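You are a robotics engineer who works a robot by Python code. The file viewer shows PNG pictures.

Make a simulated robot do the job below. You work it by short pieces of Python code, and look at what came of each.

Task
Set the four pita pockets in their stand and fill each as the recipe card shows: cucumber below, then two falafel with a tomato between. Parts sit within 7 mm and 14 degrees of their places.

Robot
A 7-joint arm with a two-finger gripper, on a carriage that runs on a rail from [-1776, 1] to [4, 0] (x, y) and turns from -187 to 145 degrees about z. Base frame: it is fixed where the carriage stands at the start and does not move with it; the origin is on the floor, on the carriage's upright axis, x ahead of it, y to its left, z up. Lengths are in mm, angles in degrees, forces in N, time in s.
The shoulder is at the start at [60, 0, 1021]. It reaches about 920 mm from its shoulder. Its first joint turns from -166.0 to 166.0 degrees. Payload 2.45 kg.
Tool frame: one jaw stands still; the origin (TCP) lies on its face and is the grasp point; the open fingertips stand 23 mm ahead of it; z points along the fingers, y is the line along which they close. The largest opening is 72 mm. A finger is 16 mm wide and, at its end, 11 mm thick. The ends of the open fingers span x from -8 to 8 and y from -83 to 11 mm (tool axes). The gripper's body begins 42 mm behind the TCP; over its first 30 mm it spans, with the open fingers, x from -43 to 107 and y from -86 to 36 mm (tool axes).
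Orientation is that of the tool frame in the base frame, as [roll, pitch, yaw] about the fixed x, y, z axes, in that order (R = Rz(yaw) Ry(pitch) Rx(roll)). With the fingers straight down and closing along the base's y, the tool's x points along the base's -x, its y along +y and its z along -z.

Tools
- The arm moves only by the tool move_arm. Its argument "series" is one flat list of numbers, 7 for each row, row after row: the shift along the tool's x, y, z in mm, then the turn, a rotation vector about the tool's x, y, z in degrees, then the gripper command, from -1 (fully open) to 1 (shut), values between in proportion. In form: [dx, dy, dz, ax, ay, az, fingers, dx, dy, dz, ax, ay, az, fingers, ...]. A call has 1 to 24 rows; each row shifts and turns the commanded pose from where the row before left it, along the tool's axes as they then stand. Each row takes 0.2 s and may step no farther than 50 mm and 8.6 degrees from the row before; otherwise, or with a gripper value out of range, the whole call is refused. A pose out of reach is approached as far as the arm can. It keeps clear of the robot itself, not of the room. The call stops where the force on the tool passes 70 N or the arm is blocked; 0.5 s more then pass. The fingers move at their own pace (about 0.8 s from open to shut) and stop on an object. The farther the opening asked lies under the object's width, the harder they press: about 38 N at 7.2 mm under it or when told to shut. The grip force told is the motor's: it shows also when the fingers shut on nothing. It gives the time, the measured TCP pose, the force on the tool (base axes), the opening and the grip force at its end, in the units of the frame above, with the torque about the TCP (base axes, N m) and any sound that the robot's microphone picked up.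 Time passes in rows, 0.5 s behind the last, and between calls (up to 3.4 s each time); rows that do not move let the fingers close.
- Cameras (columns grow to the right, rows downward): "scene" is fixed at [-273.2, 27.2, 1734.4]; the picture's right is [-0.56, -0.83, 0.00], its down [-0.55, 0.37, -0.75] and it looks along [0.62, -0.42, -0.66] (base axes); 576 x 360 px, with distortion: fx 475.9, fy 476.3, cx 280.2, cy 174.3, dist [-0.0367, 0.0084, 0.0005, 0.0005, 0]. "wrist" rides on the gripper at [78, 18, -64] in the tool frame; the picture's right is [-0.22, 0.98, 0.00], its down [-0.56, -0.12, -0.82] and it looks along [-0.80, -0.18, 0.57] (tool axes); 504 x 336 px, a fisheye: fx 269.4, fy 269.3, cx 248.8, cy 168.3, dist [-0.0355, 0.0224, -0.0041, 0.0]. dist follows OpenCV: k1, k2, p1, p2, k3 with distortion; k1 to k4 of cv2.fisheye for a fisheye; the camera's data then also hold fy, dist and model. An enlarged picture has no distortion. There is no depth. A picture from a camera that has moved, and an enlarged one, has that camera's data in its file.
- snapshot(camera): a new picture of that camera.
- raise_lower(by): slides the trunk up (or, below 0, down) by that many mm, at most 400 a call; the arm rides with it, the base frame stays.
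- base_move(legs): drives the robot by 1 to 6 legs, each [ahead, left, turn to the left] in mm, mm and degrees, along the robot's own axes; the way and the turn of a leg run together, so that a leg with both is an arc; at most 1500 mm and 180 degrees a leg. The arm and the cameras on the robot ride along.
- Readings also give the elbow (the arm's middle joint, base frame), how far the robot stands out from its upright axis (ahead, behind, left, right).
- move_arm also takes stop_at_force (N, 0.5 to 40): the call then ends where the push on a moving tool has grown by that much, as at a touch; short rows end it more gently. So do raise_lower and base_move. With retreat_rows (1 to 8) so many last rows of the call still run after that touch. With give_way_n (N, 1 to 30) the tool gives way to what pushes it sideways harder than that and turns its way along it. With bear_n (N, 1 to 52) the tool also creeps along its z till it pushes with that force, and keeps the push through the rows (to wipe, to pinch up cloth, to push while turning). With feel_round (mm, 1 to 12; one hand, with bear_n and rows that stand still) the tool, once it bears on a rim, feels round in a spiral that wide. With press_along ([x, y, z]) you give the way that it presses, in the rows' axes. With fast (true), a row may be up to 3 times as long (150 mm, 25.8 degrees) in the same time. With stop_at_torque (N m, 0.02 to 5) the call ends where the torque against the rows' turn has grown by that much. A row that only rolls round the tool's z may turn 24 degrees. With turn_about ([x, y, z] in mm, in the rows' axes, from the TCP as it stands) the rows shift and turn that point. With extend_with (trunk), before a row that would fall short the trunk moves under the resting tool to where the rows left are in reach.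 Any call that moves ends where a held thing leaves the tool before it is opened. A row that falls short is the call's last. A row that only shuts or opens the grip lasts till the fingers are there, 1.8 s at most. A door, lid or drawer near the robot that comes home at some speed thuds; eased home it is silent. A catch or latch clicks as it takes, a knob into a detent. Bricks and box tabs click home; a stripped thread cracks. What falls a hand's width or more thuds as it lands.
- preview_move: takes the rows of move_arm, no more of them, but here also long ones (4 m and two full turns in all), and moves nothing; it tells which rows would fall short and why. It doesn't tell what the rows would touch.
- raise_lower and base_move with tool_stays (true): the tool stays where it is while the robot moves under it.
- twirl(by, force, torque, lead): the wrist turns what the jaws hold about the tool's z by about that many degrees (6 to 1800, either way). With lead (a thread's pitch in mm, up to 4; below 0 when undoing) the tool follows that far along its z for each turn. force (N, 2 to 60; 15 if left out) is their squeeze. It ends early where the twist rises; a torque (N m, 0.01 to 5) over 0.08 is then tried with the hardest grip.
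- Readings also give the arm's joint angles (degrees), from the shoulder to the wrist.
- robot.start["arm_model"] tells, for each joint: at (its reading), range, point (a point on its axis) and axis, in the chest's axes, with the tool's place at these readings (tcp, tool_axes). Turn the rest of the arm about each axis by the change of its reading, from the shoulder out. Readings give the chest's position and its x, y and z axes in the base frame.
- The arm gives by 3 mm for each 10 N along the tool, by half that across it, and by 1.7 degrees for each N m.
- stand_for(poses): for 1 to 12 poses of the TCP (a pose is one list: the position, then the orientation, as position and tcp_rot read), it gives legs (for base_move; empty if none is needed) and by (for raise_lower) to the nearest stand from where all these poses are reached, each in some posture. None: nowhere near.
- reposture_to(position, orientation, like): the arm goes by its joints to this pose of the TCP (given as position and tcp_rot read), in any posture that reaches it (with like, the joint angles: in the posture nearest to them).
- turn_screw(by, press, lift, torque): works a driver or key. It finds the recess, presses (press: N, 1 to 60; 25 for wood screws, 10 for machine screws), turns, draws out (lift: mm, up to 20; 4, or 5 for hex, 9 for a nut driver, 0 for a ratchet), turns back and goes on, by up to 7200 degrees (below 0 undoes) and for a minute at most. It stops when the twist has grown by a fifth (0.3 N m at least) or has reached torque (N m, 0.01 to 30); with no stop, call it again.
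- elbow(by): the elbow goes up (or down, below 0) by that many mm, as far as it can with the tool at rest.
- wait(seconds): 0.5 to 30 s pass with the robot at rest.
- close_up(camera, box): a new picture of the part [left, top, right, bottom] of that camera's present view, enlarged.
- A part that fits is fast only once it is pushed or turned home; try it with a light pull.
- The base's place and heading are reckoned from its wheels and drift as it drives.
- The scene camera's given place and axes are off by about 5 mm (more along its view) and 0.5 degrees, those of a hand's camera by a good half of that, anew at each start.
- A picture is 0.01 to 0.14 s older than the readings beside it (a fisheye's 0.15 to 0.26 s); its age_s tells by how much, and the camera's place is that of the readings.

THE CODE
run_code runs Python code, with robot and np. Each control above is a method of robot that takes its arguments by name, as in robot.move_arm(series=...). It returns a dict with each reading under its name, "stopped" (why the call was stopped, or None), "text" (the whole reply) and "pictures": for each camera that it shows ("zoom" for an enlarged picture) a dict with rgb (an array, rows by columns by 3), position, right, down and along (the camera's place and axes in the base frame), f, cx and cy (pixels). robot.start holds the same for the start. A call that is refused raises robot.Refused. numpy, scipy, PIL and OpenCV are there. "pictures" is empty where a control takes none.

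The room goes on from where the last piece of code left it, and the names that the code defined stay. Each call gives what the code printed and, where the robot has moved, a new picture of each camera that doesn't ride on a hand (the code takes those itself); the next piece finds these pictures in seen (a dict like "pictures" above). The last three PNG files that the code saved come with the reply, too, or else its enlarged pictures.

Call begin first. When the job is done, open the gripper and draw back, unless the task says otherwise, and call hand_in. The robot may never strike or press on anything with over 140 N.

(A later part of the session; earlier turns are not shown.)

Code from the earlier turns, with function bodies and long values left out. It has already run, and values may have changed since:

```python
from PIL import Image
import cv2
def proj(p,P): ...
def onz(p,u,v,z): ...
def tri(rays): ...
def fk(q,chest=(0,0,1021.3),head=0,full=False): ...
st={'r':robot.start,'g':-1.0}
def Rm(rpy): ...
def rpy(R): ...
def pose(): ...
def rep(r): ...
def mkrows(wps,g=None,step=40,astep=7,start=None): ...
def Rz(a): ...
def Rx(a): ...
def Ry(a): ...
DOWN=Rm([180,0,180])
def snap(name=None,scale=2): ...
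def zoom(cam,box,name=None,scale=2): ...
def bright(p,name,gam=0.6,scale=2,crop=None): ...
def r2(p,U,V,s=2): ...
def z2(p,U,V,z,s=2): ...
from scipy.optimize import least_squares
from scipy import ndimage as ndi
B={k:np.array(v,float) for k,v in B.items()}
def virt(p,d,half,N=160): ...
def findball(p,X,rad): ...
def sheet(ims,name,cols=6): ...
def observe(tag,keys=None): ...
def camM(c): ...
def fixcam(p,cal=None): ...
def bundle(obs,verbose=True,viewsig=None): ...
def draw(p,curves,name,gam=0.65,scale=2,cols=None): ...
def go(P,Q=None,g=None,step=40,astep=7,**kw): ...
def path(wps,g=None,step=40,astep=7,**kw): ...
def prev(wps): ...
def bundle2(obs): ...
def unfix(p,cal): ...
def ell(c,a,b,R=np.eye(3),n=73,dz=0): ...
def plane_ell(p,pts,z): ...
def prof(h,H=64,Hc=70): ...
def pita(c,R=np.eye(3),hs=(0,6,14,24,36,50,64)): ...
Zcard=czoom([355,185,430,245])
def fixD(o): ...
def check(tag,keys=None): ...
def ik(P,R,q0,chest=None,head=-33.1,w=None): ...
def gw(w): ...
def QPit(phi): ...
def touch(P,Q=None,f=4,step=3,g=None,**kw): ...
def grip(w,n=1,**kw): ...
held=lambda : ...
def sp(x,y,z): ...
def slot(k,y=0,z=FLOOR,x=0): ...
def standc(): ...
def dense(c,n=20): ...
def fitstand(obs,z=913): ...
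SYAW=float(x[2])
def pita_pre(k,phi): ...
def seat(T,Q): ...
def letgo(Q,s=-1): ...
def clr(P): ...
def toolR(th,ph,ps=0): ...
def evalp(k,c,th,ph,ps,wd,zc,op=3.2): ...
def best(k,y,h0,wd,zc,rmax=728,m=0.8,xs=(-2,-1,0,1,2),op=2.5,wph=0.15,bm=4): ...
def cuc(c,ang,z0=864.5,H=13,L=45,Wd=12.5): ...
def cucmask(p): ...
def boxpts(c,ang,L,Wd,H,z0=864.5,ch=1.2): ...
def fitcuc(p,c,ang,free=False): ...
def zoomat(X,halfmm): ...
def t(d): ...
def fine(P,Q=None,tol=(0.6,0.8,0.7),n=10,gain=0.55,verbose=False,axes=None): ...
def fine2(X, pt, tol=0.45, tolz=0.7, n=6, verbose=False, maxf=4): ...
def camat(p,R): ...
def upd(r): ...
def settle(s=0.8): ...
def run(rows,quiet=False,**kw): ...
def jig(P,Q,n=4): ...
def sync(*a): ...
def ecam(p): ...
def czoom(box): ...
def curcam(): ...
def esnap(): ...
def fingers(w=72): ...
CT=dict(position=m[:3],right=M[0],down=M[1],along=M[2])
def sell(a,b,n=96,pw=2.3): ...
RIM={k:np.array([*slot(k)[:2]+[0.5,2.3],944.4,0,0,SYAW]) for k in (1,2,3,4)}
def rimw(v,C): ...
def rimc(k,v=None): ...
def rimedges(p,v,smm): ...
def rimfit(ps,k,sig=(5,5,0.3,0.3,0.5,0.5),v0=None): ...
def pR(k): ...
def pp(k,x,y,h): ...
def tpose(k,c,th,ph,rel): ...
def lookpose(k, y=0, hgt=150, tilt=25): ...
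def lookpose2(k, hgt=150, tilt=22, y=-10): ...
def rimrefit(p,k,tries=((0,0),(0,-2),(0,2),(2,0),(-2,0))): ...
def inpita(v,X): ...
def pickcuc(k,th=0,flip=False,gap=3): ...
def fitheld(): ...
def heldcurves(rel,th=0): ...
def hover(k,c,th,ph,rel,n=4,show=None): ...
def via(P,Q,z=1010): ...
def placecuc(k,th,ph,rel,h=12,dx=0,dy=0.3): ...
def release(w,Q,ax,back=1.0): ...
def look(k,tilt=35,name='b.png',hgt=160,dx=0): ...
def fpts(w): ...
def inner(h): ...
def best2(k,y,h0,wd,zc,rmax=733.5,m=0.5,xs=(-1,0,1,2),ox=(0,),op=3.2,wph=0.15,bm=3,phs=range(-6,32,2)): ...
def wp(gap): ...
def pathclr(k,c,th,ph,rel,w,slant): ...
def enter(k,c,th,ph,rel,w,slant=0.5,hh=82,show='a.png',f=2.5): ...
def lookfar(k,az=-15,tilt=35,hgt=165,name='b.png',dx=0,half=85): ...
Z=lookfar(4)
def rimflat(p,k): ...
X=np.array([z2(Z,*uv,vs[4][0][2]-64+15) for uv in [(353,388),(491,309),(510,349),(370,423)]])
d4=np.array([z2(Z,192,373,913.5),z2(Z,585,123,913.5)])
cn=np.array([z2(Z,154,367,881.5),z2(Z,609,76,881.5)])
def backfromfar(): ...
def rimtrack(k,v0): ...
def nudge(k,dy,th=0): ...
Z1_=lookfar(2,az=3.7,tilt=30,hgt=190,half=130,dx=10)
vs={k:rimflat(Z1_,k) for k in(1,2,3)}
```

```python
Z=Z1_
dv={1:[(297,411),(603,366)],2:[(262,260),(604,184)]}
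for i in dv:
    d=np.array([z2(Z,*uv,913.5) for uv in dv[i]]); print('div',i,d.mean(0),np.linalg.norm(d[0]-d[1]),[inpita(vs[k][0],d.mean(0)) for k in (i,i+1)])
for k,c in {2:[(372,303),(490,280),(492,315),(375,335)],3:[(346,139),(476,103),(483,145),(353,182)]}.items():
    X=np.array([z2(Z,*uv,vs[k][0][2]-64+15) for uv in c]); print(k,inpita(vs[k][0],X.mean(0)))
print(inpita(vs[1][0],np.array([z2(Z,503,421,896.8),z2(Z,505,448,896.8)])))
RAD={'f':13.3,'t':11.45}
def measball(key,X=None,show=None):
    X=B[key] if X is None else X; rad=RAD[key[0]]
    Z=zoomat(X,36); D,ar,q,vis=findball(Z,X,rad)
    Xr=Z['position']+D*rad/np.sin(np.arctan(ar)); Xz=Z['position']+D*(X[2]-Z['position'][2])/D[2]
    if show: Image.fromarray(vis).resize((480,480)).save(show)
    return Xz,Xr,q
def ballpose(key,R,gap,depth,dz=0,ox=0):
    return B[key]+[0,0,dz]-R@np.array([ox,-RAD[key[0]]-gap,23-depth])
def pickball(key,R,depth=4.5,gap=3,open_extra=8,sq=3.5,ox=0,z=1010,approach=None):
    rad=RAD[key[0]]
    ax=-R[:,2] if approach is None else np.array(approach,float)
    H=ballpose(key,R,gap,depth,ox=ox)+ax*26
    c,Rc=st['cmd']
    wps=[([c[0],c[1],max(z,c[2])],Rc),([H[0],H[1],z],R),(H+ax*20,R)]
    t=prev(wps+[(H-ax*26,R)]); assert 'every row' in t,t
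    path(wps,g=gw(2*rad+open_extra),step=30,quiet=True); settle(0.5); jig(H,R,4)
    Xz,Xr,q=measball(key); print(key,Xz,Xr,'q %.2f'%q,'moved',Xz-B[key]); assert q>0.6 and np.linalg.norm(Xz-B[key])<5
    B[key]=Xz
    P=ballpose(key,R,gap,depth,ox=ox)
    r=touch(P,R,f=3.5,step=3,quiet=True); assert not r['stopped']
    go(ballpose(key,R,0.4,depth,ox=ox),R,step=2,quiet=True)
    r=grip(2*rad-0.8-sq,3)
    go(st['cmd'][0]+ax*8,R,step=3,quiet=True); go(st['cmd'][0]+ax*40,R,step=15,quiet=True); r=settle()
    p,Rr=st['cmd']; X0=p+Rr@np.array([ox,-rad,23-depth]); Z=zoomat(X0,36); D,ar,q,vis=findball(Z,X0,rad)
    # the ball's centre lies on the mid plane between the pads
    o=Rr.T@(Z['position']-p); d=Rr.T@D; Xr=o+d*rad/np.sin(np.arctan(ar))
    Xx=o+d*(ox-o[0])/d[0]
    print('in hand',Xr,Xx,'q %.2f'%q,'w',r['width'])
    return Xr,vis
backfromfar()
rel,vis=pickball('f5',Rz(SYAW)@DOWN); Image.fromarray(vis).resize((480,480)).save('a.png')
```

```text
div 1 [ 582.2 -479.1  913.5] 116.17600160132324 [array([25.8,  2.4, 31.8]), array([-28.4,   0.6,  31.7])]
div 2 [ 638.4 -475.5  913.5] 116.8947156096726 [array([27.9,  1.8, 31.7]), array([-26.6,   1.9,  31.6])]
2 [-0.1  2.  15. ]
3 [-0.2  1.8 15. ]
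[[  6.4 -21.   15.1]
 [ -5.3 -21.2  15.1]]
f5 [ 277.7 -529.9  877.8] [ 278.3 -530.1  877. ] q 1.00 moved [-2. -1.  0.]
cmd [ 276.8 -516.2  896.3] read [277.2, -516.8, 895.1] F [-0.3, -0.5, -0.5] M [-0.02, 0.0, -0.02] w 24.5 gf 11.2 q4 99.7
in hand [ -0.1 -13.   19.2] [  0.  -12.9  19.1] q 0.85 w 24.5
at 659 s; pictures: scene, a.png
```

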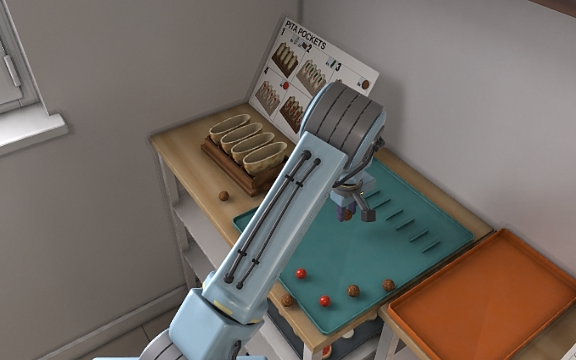

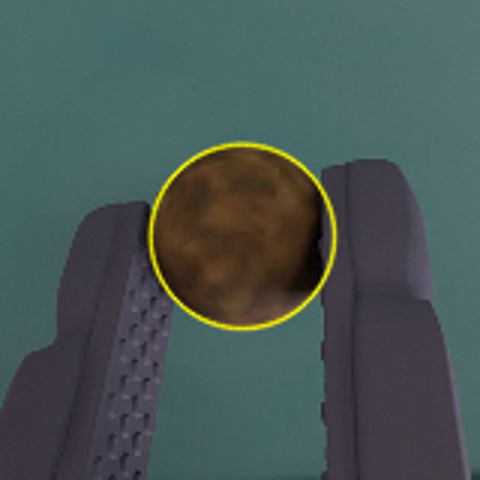

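```python
for k in (1,2,3): RIM[k][:2]=vs[k][0][:2]+[0.6,-0.7]
def drop(w,Q,a,side=0.0):
    c=st['cmd'][0].copy()
    r=grip(w,3,quiet=True); robot.wait(seconds=0.7)
    go(c+Q@np.array([0,side,0])+a*5,Q,step=2,quiet=True); go(c+Q@np.array([0,side,0])+a*20,Q,step=5,quiet=True)
    go(c+Q@np.array([0,side,0])+a*60,Q,step=12,quiet=True); settle(0.5)
def survey(Z,k,guess,name=None):
    v,n,e=rimflat(Z,k); out=[];cs=[]
    for key,y,h in guess:
        X=v[:3]+Rz(v[5])@np.array([0,y,h-64.]); rad=RAD[key]
        Zb=zoomat(X,36); D,ar,q,vis=findball(Zb,X,rad)
        Xr=Zb['position']+D*rad/np.sin(np.arctan(ar)); Xz=Zb['position']+D*(X[2]-Zb['position'][2])/D[2]
        print(' pita',k,key,'at h',inpita(v,Xz),'by size',inpita(v,Xr),'q %.2f'%q); out.append(vis)
    print(' rim',v,n,round(e,2))
    return out
rel[1]=-12.8
r,Pf,Q,a=enter(1,(0,25.8,29.5),0,-4,rel,30)
print(robot.wait(seconds=0.6)['mean force'])
drop(30,Q,a)
Z=look(1)
vis=survey(Z,1,[('f',28,28)]); sheet(vis,'c.png',3)
```

```text
clear [ 2.   3.6  4.8  6.6  7.7  8.9 15.6]
rim 1 [ 556.7 -483.3  945.9   -0.2    1.7    2.4] 140 0.16 moved [-0.4  0.   0.5]
cmd [ 554.5 -446.2  931.4] read [554.9, -445.0, 932.0] F [-0.3, -0.2, 0.5] M [0.02, -0.01, 0.0] w 24.5 gf 10.7 q4 64.0
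[0.01, -0.28, 0.04]
 pita 1 f at h [-3.  30.8 28. ] by size [-4.2 38.5 -2. ] q 0.46
 rim [ 557.  -482.9  945.1    0.    -0.     2.4] 147 0.17
at 686 s; pictures: scene, a.png, b.png, c.png
```

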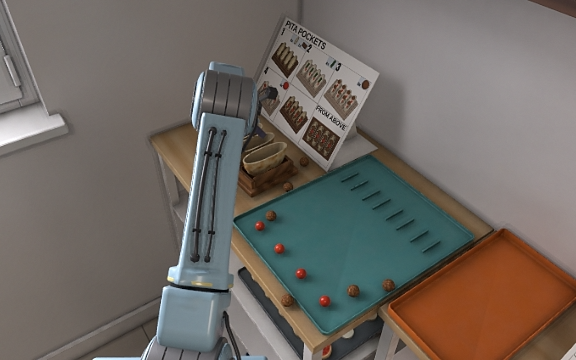

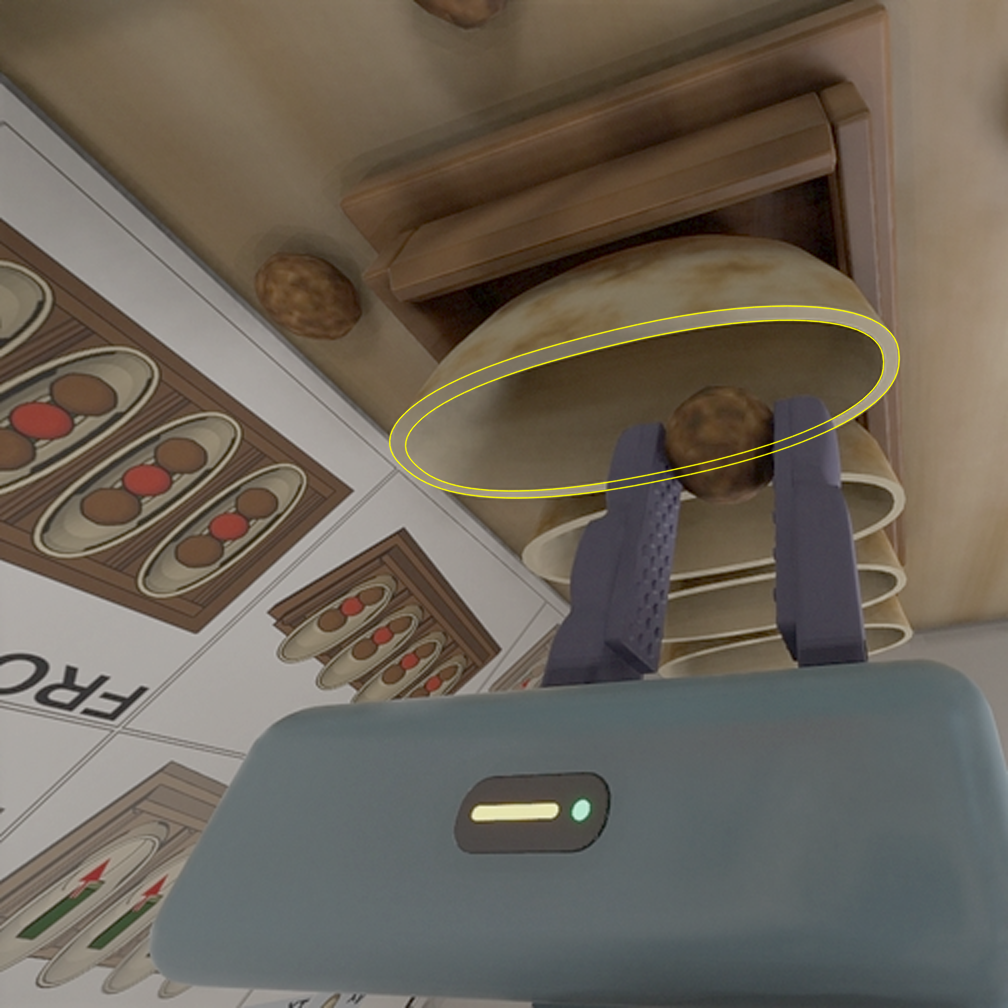

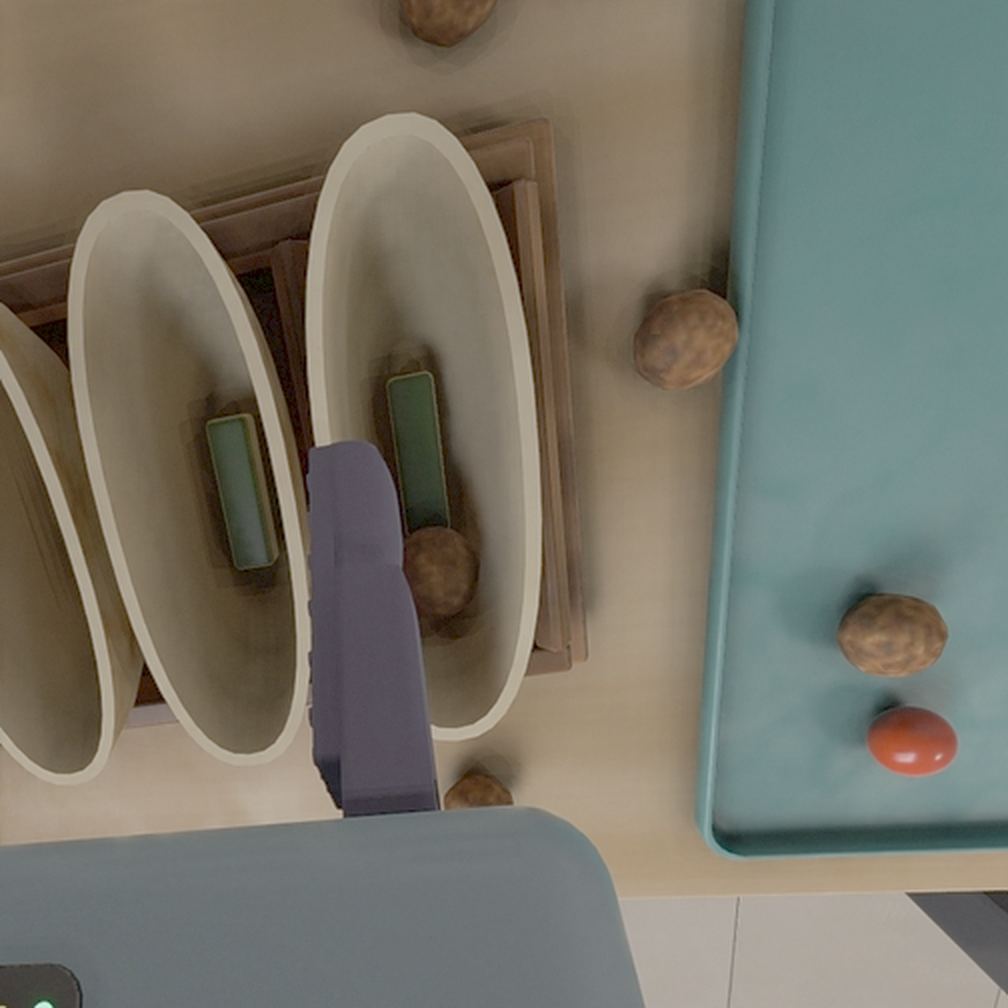

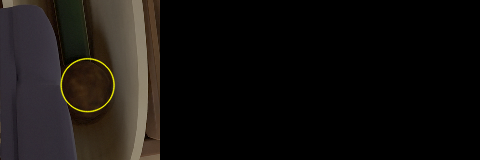

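```python
def findball2(p,X,rad,tolr=0.08):
    # as findball, but tuned for a dark falafel or a tomato inside a pita
    o=np.array(p['position']); dist=np.linalg.norm(X-o); half=2.6*rad/dist
    im,(d,a,b,half,N)=virt(p,X-o,half,200)
    f=ndi.gaussian_filter(np.log(im.astype(float)+4),(1.2,1.2,0))
    F=f[...,0]-f[...,1]
    gx=np.gradient(F,axis=1);gy=np.gradient(F,axis=0);R0_=(N-1)/2/2.6
    th=np.linspace(0,2*np.pi,90,endpoint=False);c,s=np.cos(th),np.sin(th)
    cc=np.arange(N/2-36,N/2+37,1.);CX,CY=np.meshgrid(cc,cc);best=(-1,)
    for R in R0_*np.arange(1-tolr,1+tolr+.001,0.02):
        xs=np.clip(np.round(CX[...,None]+R*c).astype(int),0,N-1);ys=np.clip(np.round(CY[...,None]+R*s).astype(int),0,N-1)
        G=-(gx[ys,xs]*c+gy[ys,xs]*s); sc=np.sqrt(np.clip(G,0,0.06)).mean(-1)
        i=np.unravel_index(sc.argmax(),sc.shape)
        if sc[i]>best[0]: best=(sc[i],CX[i],CY[i],R)
    q,cx,cy,R=best; k=2*half/(N-1); D=d+(cx*k-half)*a+(cy*k-half)*b
    vis=(255*(im/255.)**0.5).astype(np.uint8); cv2.circle(vis,(int(cx*16),int(cy*16)),int(R*16),(255,255,0),1,cv2.LINE_AA,4)
    return D/np.linalg.norm(D),R*k,q,vis
def ballrays(Z,k,guess):
    v,n,e=rimflat(Z,k); rays=[];vis=[]; Rk=Rz(v[5])
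    for key,y,h in guess:
        X=v[:3]+Rk@np.array([0,y,h-64.]); Zb=zoomat(X,36); D,ar,q,vi=findball2(Zb,X,RAD[key]*0.98,0.04)
        o=inpita(v,Zb['position']); d=Rk.T@D; rays.append((o,d)); vis.append(vi)
        print('  ',key,'at h',o+d*(h-o[2])/d[2],'q %.2f'%q)
    return rays,vis,v
def viewpose(k,cam_y,tilt,hgt=150,dx=0):
    R=pR(k)@Rx(-tilt)@Rz(90)@DOWN
    return pp(k,dx,cam_y,64+hgt)-R@CT['position'],R
allr=[];allv=[]
for cy,tilt,dx in [(25,35,14),(-70,22,14)]:
    P,Q=viewpose(1,cy,tilt,dx=dx); assert 'every row' in prev([(P,Q)])
    go(P,Q,quiet=True); settle(0.5); jig(P,Q,2)
    Z=zoomat(pp(1,0,0,50),90); rays,vis,v=ballrays(Z,1,[('f',32,25)]); allr.append(rays[0]); allv+=vis; print(v)
    bright(Z,'a.png' if cy>0 else 'b.png',0.5)
print(tri(allr)); sheet(allv,'c.png',2)
```

```text
f at h [ 0.6 32.4 25. ] q 0.14
[ 557.2 -481.9  943.4   -0.    -0.     2.7]
   f at h [ 1.3 33.5 25. ] q 0.14
[ 557.2 -483.4  945.     0.    -0.     2.5]
(array([ 1.2, 32.3, 27.3]), [0.4, 0.4])
at 694 s; pictures: scene, a.png, b.png, c.png
```

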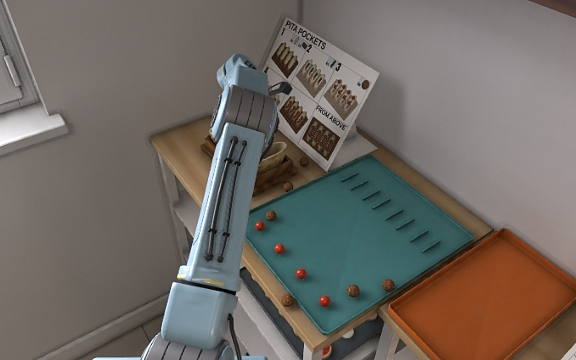

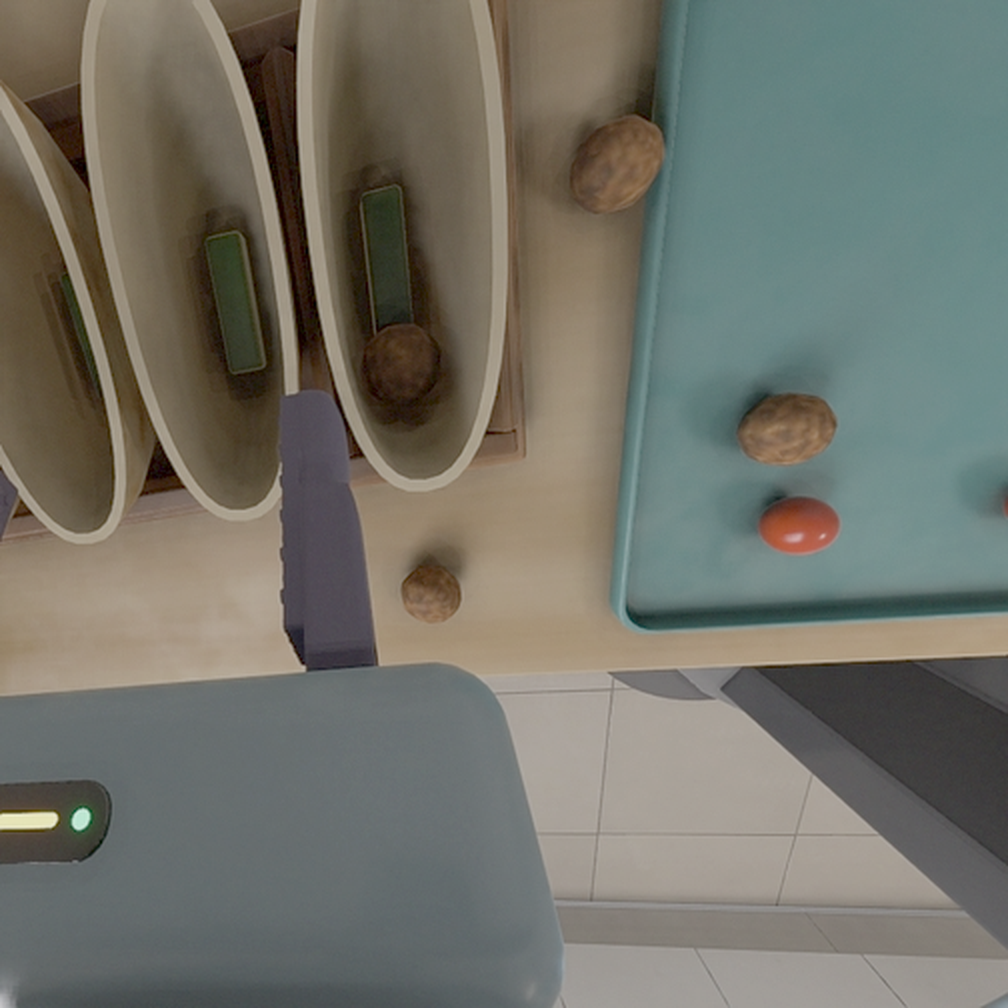

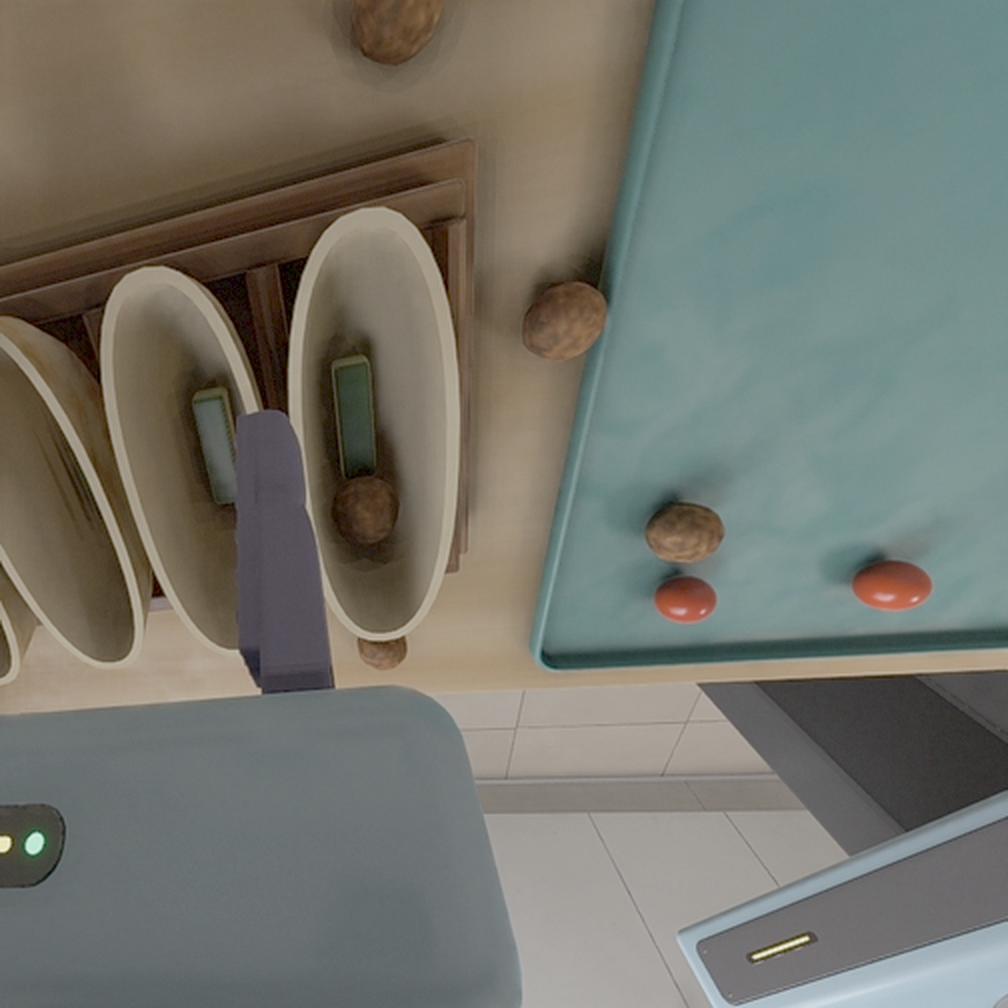

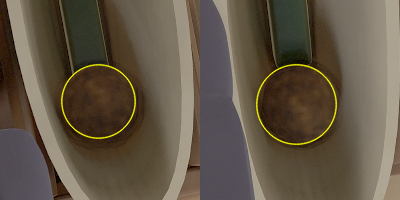

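```python
# card model: homography of an oblique parallel view; stand frame, z=0 on the slot floor
pts=[((128.5,79,0),(66,271)),((-128.5,79,0),(831,345)),((-128.5,-79,0),(813,730)),((128.5,-79,0),(28,630)),((128.5,79,-20),(63,244)),((-128.5,79,-20),(826,317))]
xs=[83.7,27.9,-27.9,-83.7]
def cp(x,P):
    P=np.atleast_2d(np.array(P,float)); q=np.stack([P[:,0]+x[8]*P[:,2],P[:,1]+x[9]*P[:,2],np.ones(len(P))],1)
    h=q@np.append(x[:8],1).reshape(3,3).T; return h[:,:2]/h[:,2:]
H0=cv2.getPerspectiveTransform(np.float32([p[0][:2] for p in pts[:4]]),np.float32([p[1] for p in pts[:4]]))
ext=[(400,715,119,264),(419,738,285,434),(437,762,457,608),(456,787,632,786)]
bl=[[(189,447),(181,503),(175,563)],[(355,464),(349,524),(343,585)],[(525,483),(518,544),(513,605)],[(701,502),(693,565),(690,627)]]
def f(x):
    res=[cp(x,P)[0]-uv for P,uv in pts]
    for xc,e,b in zip(xs,ext,bl):
        uv=cp(x,sell(x[13],x[14])+[xc*x[15],0,64]); res.append([uv[:,1].min()-e[0],uv[:,1].max()-e[1],uv[:,0].min()-e[2],uv[:,0].max()-e[3]])
        res+=[cp(x,[xc*x[15],y,z])[0]-uv for (y,z),uv in zip([(x[10],x[11]),(0,x[12]),(-x[10],x[11])],b)]
    return np.concatenate(res)
s=least_squares(f,np.concatenate([H0.ravel()[:8],[0,-0.6,25,28,27,67,24,1]]),x_scale='jac')
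print(np.round(s.x[8:],2).tolist(),np.abs(s.fun).max(),np.std(s.fun))
im=(255*(cv2.resize(Zcard['rgb'],(1008,1008),interpolation=cv2.INTER_CUBIC)/255.)**0.7).astype(np.uint8)
for xc in xs:
    cv2.polylines(im,[np.int32(cp(s.x,sell(s.x[13],s.x[14])+[xc*s.x[15],0,64]))],True,(255,255,0),1,cv2.LINE_AA)
    for y,z in [(s.x[10],s.x[11]),(0,s.x[12]),(-s.x[10],s.x[11])]: cv2.drawMarker(im,tuple(int(v) for v in cp(s.x,[xc*s.x[15],y,z])[0]),(255,255,0),0,8)
Image.fromarray(im[200:830,:880]).save('a.png')
# better top view of the card
W=esnap()
```

```text
[-0.15, -0.61, 25.62, 29.08, 28.78, 67.33, 23.91, 1.01] 2.0706684464889804 0.9264839112480978
at 694 s; pictures: a.png
```

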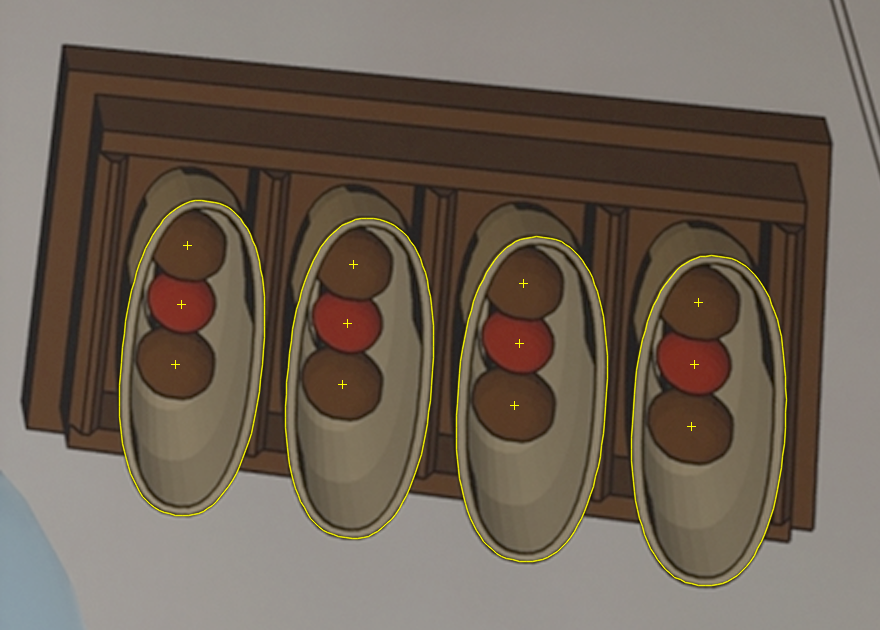

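```python
def farpose(k,cam_y,tilt=22,hgt=150,dx=0,az=0):
    R=pR(k)@Rz(az)@Rz(180)@Ry(tilt)@DOWN
    return pp(k,dx,cam_y,64+hgt)-R@CT['position'],R
def tofar(P,R):
    c,Rc=st['cmd']; wps=[]
    if Rc[0,0]<0.3:
        if Rc[1,0]<-0.3: wps.append(([min(c[0],560),max(c[1],-470),1040],Rz(40)@DOWN))
        wps+=[([min(c[0],560),max(c[1],-450),1040],Rz(-30)@Ry(-10)@DOWN),([560,-440,1040],Rz(-110)@DOWN)]
        wps+=[(P+[0,0,15],R)]
    wps+=[(P,R)]
    t=prev(wps); assert 'every row' in t,t
    path(wps,g=-1,quiet=True); settle(0.5)
def multiview(k,guess,ys=(-60,0,60),tilt=25,hgt=150,dx=-4,az=0,name='c.png',big='b.png'):
    R_=[];V=[];Zs=[]
    for cy in ys:
        P,R=farpose(k,cy,tilt,hgt,dx,az); tofar(P,R); jig(P,R,1)
        Z=zoomat(pp(k,0,0,55),95); Zs.append(Z)
        v,n,e=rimflat(Z,k); rays=[]; Rk=Rz(v[5])
        for key,y,h in guess:
            X=v[:3]+Rk@np.array([0,y,h-64.]); Zb=zoomat(X,36); D,ar,q,vi=findball2(Zb,X,RAD[key]*0.99,0.02)
            rays.append((inpita(v,Zb['position']),Rk.T@D)); V.append(vi)
        print('  view',cy,'rim',v,n,round(e,2)); R_.append(rays)
    out=[]
    for i,g in enumerate(guess):
        X,e=tri([r_[i] for r_ in R_]); print('pita',k,g[0],X,e); out.append(X)
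    sheet(V,name,len(guess) if len(guess)>1 else 3); bright(Zs[len(Zs)//2],big,0.5)
    return out,Zs
out,Zs=multiview(1,[('f',32,26)])
```

```text
view -60 rim [ 555.1 -482.8  945.2    0.     0.     2.6] 175 0.24
  view 0 rim [ 555.2 -481.7  945.2   -0.     0.     2.5] 167 0.22
  view 60 rim [ 555.5 -481.2  944.7   -0.     0.     2.5] 116 0.22
pita 1 f [-0.2 34.7 20.3] [0.7, 0.9, 1.2]
at 712 s; pictures: scene, c.png, b.png
```

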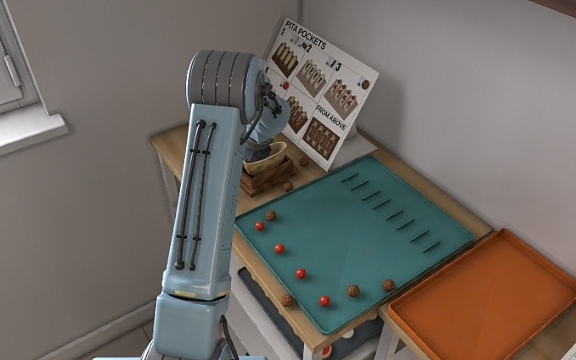

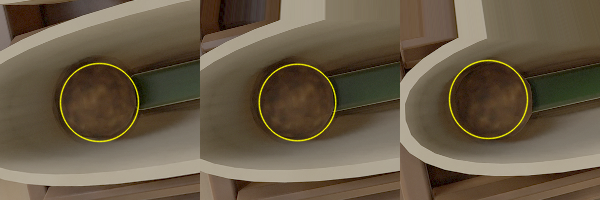

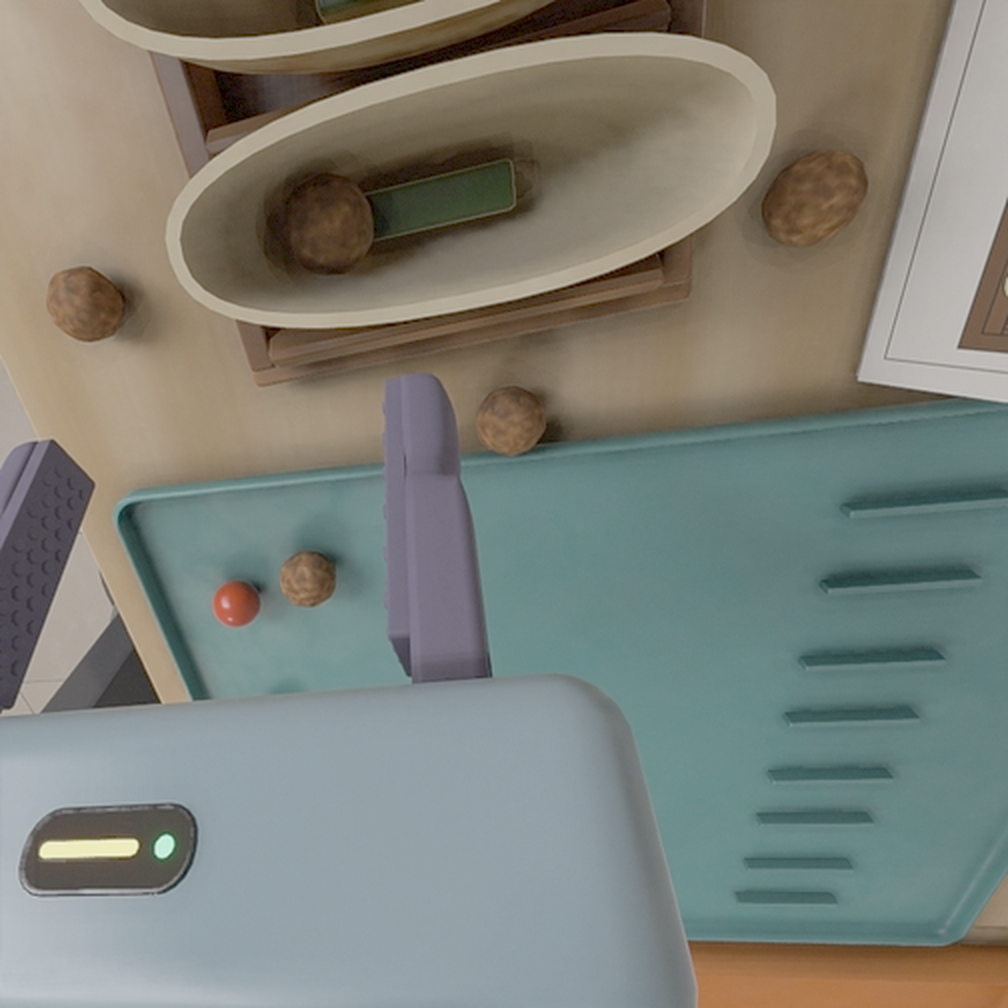

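```python
def enh(im):
    f=ndi.gaussian_filter(im.astype(float),(0.8,0.8,0)); f=f/np.percentile(f,70)
    return (255*np.clip(f*0.8,0,1)**0.8).astype(np.uint8)
VW=[]
for cy in (70,0,-70):
    P,R=farpose(1,cy,25,150,-4); tofar(P,R); jig(P,R,1)
    Z=zoomat(pp(1,0,0,55),100); v,n,e=rimflat(Z,1); print(v,n,e)
    X=v[:3]+Rz(v[5])@np.array([0,32,26-64.]); Zb=zoomat(X,30); VW.append((Z,v,Zb))
def ballview(v,Zb,c,rad=13.25,N=330,hm=22):
    X=v[:3]+Rz(v[5])@(np.array(c,float)-[0,0,64]); dist=np.linalg.norm(X-Zb['position'])
    im,_=virt(Zb,X-Zb['position'],hm/dist,N); im=enh(im)
    for t in np.linspace(0,2*np.pi,24,endpoint=False):
        cv2.circle(im,(int(round((N-1)/2*(1+rad/hm*np.cos(t)))),int(round((N-1)/2*(1+rad/hm*np.sin(t))))),1,(0,255,255),-1)
    return im
sheet([ballview(v,Zb,c) for c in [(0,32.3,26),(0,33.5,23.5)] for Z,v,Zb in VW],'a.png',3)
```

```text
[ 555.4 -481.2  944.8   -0.     0.     2.4] 120 0.17511369454405412
[ 554.5 -482.4  945.2   -0.    -0.     2.5] 174 0.2514231845752071
[ 555.  -482.1  945.5    0.     0.     2.5] 171 0.2466445742721569
at 721 s; pictures: scene, a.png
```

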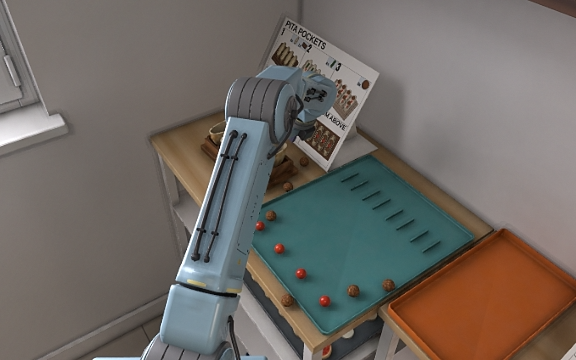

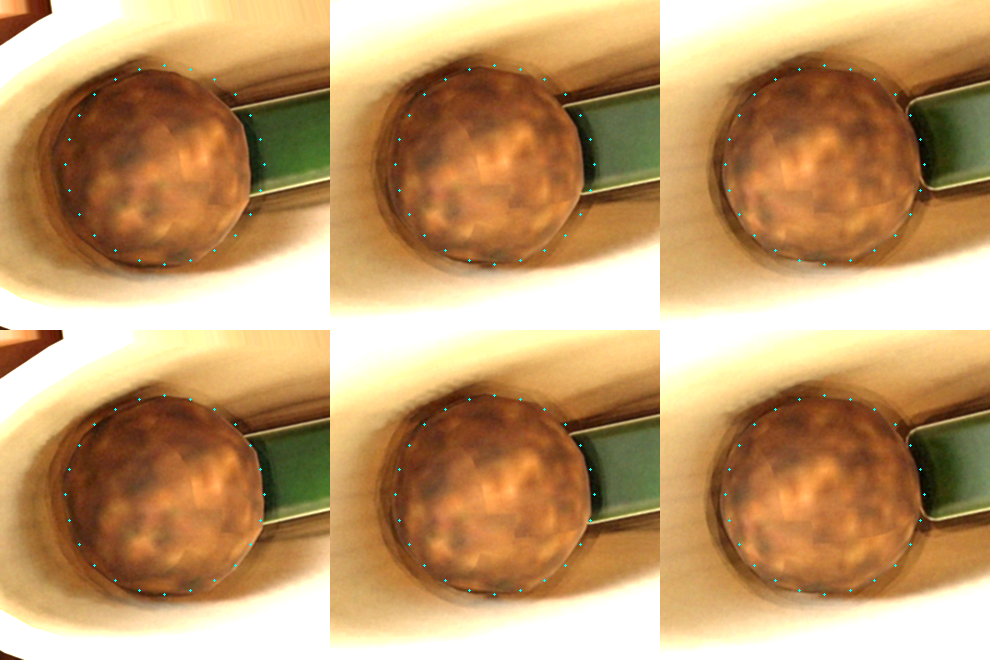

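```python
def topview(Z,v,h=15.3,W=150,Hh=56,sc=6):
    ys=np.linspace(W/2,-W/2,int(W*sc)); xs_=np.linspace(Hh/2,-Hh/2,int(Hh*sc)); Y,X=np.meshgrid(ys,xs_)
    P=np.stack([X,Y,0*X+h-64],-1).reshape(-1,3)@Rz(v[5]).T+v[:3]
    uv=proj(Z,P).reshape(*X.shape,2).astype(np.float32)
    im=cv2.remap(Z['rgb'],uv[...,0],uv[...,1],cv2.INTER_CUBIC)
    im=(255*np.clip(im/max(np.percentile(im,90),1),0,1)**0.6).astype(np.uint8)
    for y in range(-40,41,5):
        u=int(round((W/2-y)*sc)); cv2.line(im,(u,0),(u,25 if y%10==0 else 12),(0,0,255),1)
        if y%10==0: cv2.putText(im,str(y),(u-10,38),0,0.4,(0,0,255))
    return im
def cucends(Z,v,h=15.0):
    # profile of green along the middle line
    ys=np.arange(-40,40,0.1); out=[]
    for x in (-3,0,3):
        P=np.stack([0*ys+x,ys,0*ys+h-64],1)@Rz(v[5]).T+v[:3]; uv=proj(Z,P)
        f=[ndi.map_coordinates(ndi.gaussian_filter(Z['rgb'][...,c].astype(float),0.6),[uv[:,1],uv[:,0]],order=1)+3 for c in(0,1)]
        g=np.log(f[1]/f[0])>0.05
        if g.any(): out.append((ys[g].min(),ys[g].max()))
    return np.round(np.median(out,0),1)
for Z,v,Zb in VW: print(cucends(Z,v))
sheet([topview(Z,v) for Z,v,Zb in VW],'a.png',1)
RIM[1][:3]=[556.5,-482.6,945.6]
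c,Rc=st['cmd']
QR=pR(1)@Rz(90)@DOWN
def rollpose(k,y,h,R,w=4,x=0): return pp(k,x,y,h)-R@np.array([0,-w/2,23])
H=rollpose(1,29,75,QR)
wps=[([560,-440,1040],Rz(-90)@DOWN),([560,-450,1030],DOWN),(H+[0,0,20],QR),(H,QR)]
print(prev(wps+[(rollpose(1,29,36,QR),QR)])); path(wps,g=gw(4),quiet=True); settle(0.5); jig(H,QR,4); print(st['r']['joint angles'])
W=esnap(); draw(W,rimc(1),'b.png',0.6)
```

```text
[-19.6  15.9]
[-20.1  19.5]
[-20.6  20. ]
every row is in reach
[22.8, 59.3, 34.5, 64.9, -54.2, 76.3, -134.8]
at 736 s; pictures: scene, a.png, b.png
```

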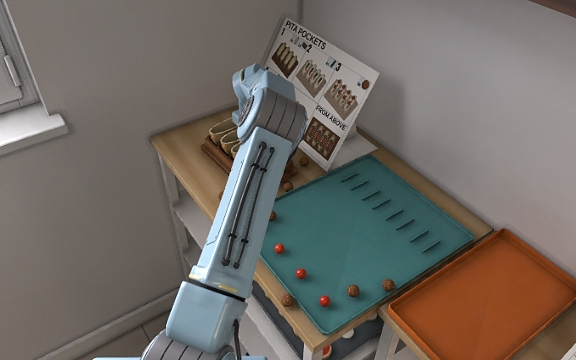

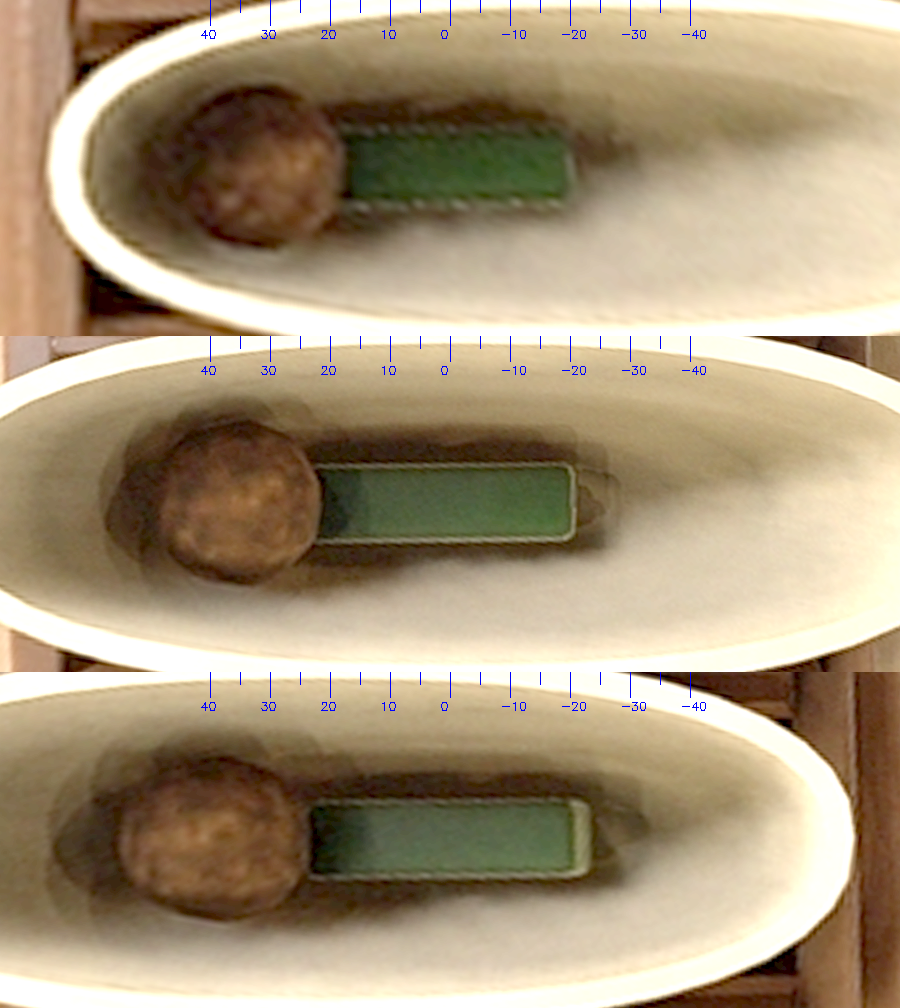

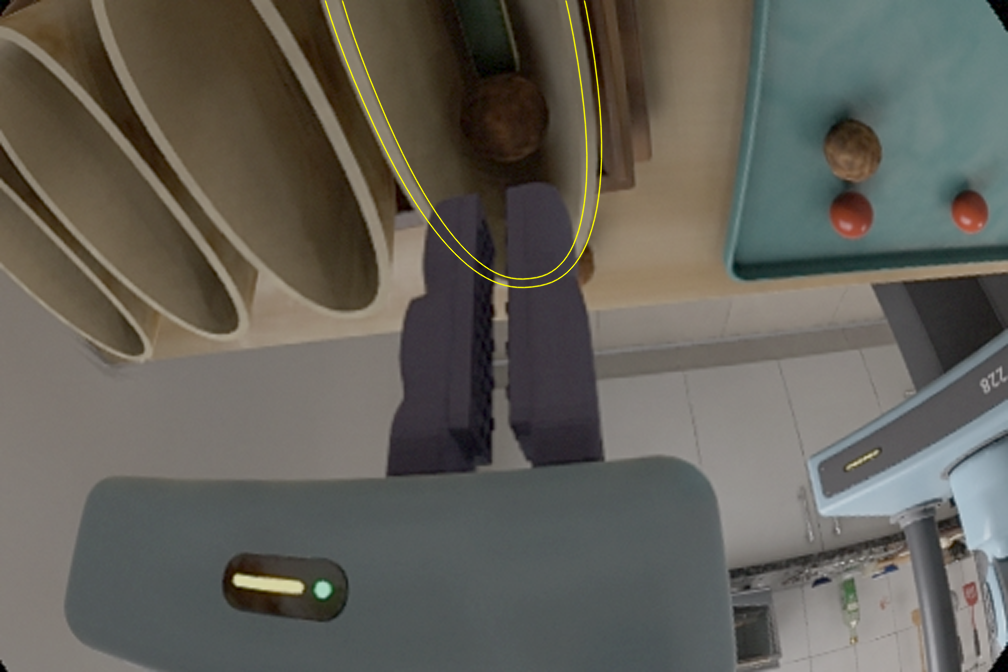

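```python
Z=czoom([150,0,320,170]); v,n,e=rimfit([Z],1,sig=(5,5,0.5,0.05,0.05,0.5),v0=RIM[1]*[1,1,1,0,0,1]); print(v,n,e)
RIM[1]=v; QR=pR(1)@Rz(90)@DOWN
go(rollpose(1,29,48,QR),QR,step=8,quiet=True)
r=touch(rollpose(1,29,33,QR),QR,f=2,step=0.7)
def tipin(k,w=4):
    p,R=st['cmd']; return inpita(RIM[k],p+R@np.array([0,-w/2,23]))
r=robot.wait(seconds=0.8); print(tipin(1),r['mean force'],r['moment'])
def liveview(k,c,N=330):
    X=pp(k,*c); Zb=zoomat(X,32); return ballview(RIM[k],Zb,c,N=N)
sheet([liveview(1,(0,33.8,23.5))],'a.png',1); W=esnap(); draw(W,rimc(1),'b.png',0.5)
```

```text
[ 557.4 -479.2  944.     0.     0.     2.7] 64 0.10237143365993914
!! stopped in row 15: the force on the tool changed by as much as was asked; t
cmd [ 554.  -450.3  943.2] read [554.1, -449.9, 943.2] F [0.3, -0.2, 1.1] M [-0.02, -0.03, -0.01] w 4.4 gf 0.2 q4 66.5
[ 0.  29.  40.2] [0.05, 0.03, 0.79] [-0.01, 0.01, 0.0]
at 741 s; pictures: scene, a.png, b.png
```

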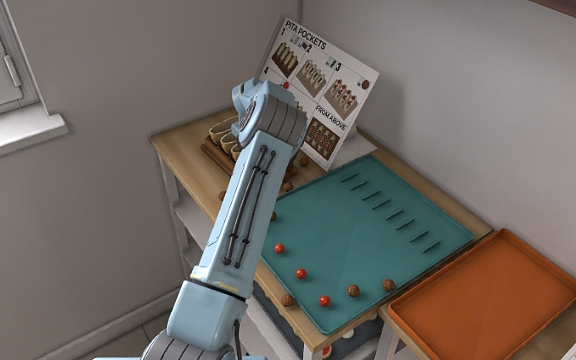

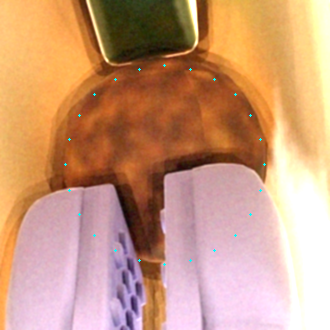

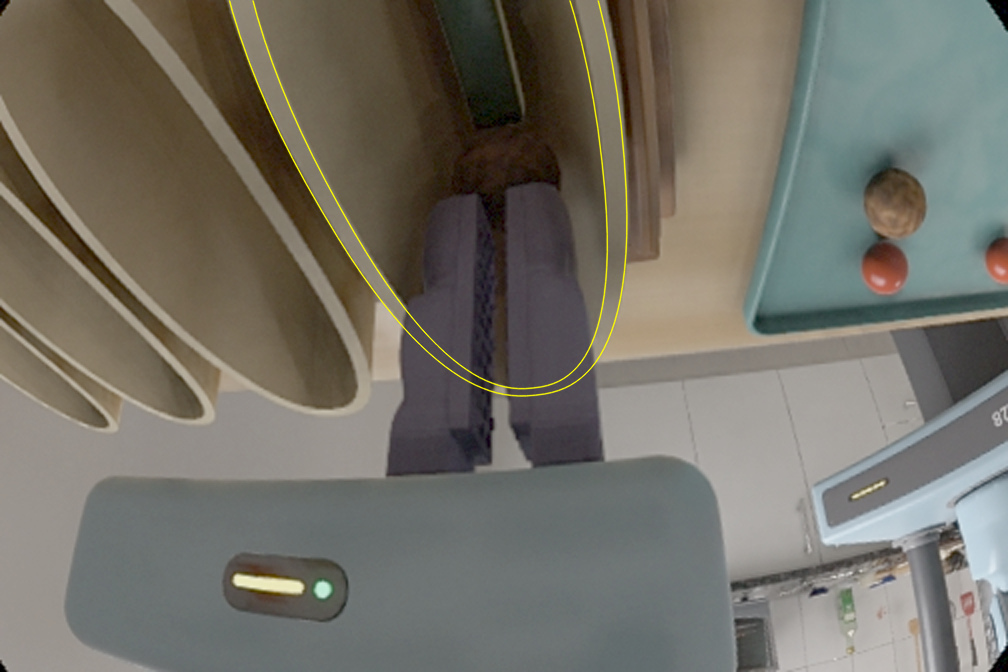

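```python
def force(s=0.8):
    r=robot.wait(seconds=s); st['r']=r; return np.array(r['mean force'])
def rel_move(d,step=1.0):
    go(st['cmd'][0]+np.array(d,float),None,step=step,quiet=True)
ey=pR(1)[:,1]; ims=[]
rel_move([0,0,-0.5]); F=force(); print(F)
al=47.; trav=0
for i in range(6):
    dy=1.5; dz=np.tan(np.radians(al/2))*dy+np.clip((F[2]-2.0)*0.3,-0.5,0.5)
    rel_move(-ey*dy+[0,0,dz],0.5); trav+=dy; al-=np.degrees(dy/(13.25*(1+np.cos(np.radians(al)))))
    F=force(); print(trav,round(al),F,tipin(1))
    ims.append(liveview(1,(0,33.8,23.5)))
    if np.linalg.norm(F)>7: break
sheet(ims,'a.png',3)
```

```text
[0.1 0.2 0.6]
1.5 43 [-0.2  0.2  0.1] [ 0.  27.5 39.9]
3.0 39 [ 0.1 -0.1  0.3] [ 0. 26. 40.]
4.5 36 [ 0.2  0.2 -0.1] [ 0.  24.5 40.1]
6.0 32 [ 0.1 -0.  -0. ] [ 0.  23.  40.1]
7.5 29 [ 0.   0.4 -0. ] [ 0.  21.5 40. ]
9.0 25 [-0.1  0.3 -0.1] [ 0.  20.  39.9]
at 753 s; pictures: scene, a.png
```

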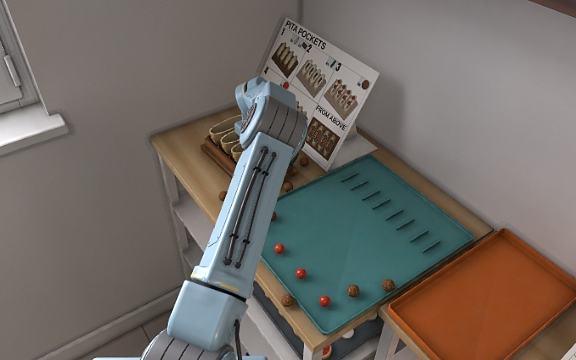

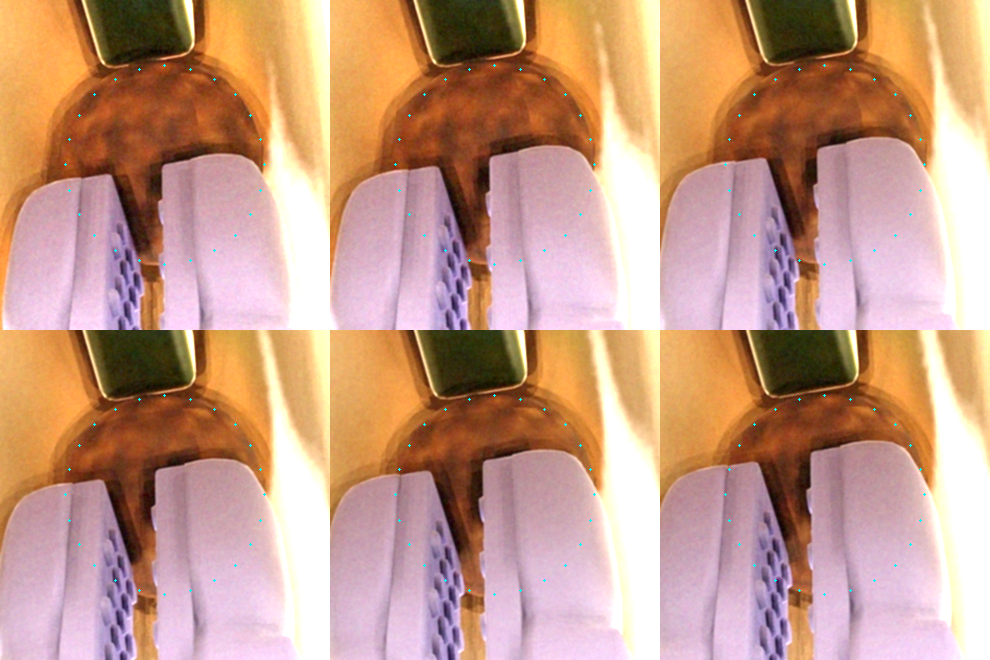

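```python
rel_move(ey*7.5,2)
def seek(ft=2.0,mx=8,step=0.6):
    d=0
    while d<mx:
        F=force(0.7)
        if F[2]>ft-0.3 or np.linalg.norm(F)>5: break
        s=step if F[2]<0.6 else 0.35; rel_move([0,0,-s]); d+=s
    print('seek',round(d,2),F); return F
F=seek(); print(tipin(1))
sheet([liveview(1,(0,33.8,23.5))],'a.png',1)
```

```text
seek 1.3 [-0.1  0.3  1.9]
[ 0.  27.5 38.6]
at 758 s; pictures: scene, a.png
```

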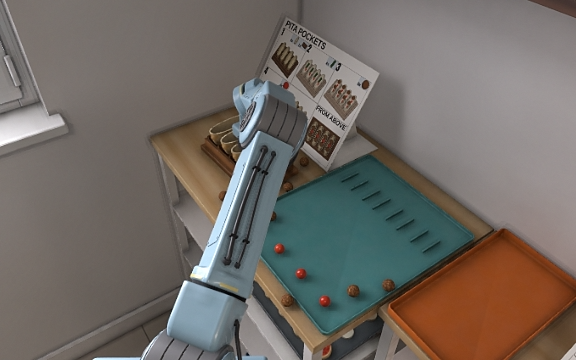

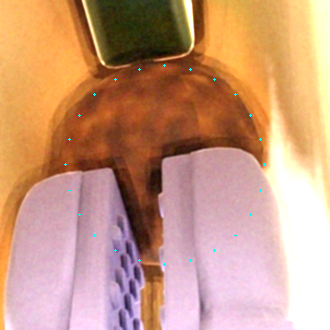

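```python
ims=[]
F=seek(3.0)
al=45.; trav=0
for i in range(6):
    dy=1.6; dz=0.8*np.tan(np.radians(al/2))*dy+np.clip((F[2]-3.0)*0.45,-0.9,0.9)
    rel_move(-ey*dy+[0,0,dz],0.5); trav+=dy; al-=np.degrees(dy/(13.25*(1+np.cos(np.radians(al)))))
    F=force(); print(round(trav,1),round(al),F,tipin(1))
    ims.append(liveview(1,(0,30,26)))
    if np.linalg.norm(F)>8: break
sheet(ims,'a.png',3)
```

```text
seek 1.4 [-0.4  0.7  4.2]
1.6 41 [0.4 0.4 2.6] [ 0.  25.9 38.2]
3.2 37 [-0.2 -0.2 -0.3] [ 0.  24.3 38.5]
4.8 33 [-0.4  1.1  2. ] [ 0.  22.7 38.1]
6.4 29 [-0.1  0.   0.3] [ 0.  21.1 38. ]
8.0 26 [-0.1 -0.2  1.6] [ 0.  19.5 37.4]
9.6 22 [-0.1 -0.  -0.5] [ 0.  17.9 37.1]
at 774 s; pictures: scene, a.png
```

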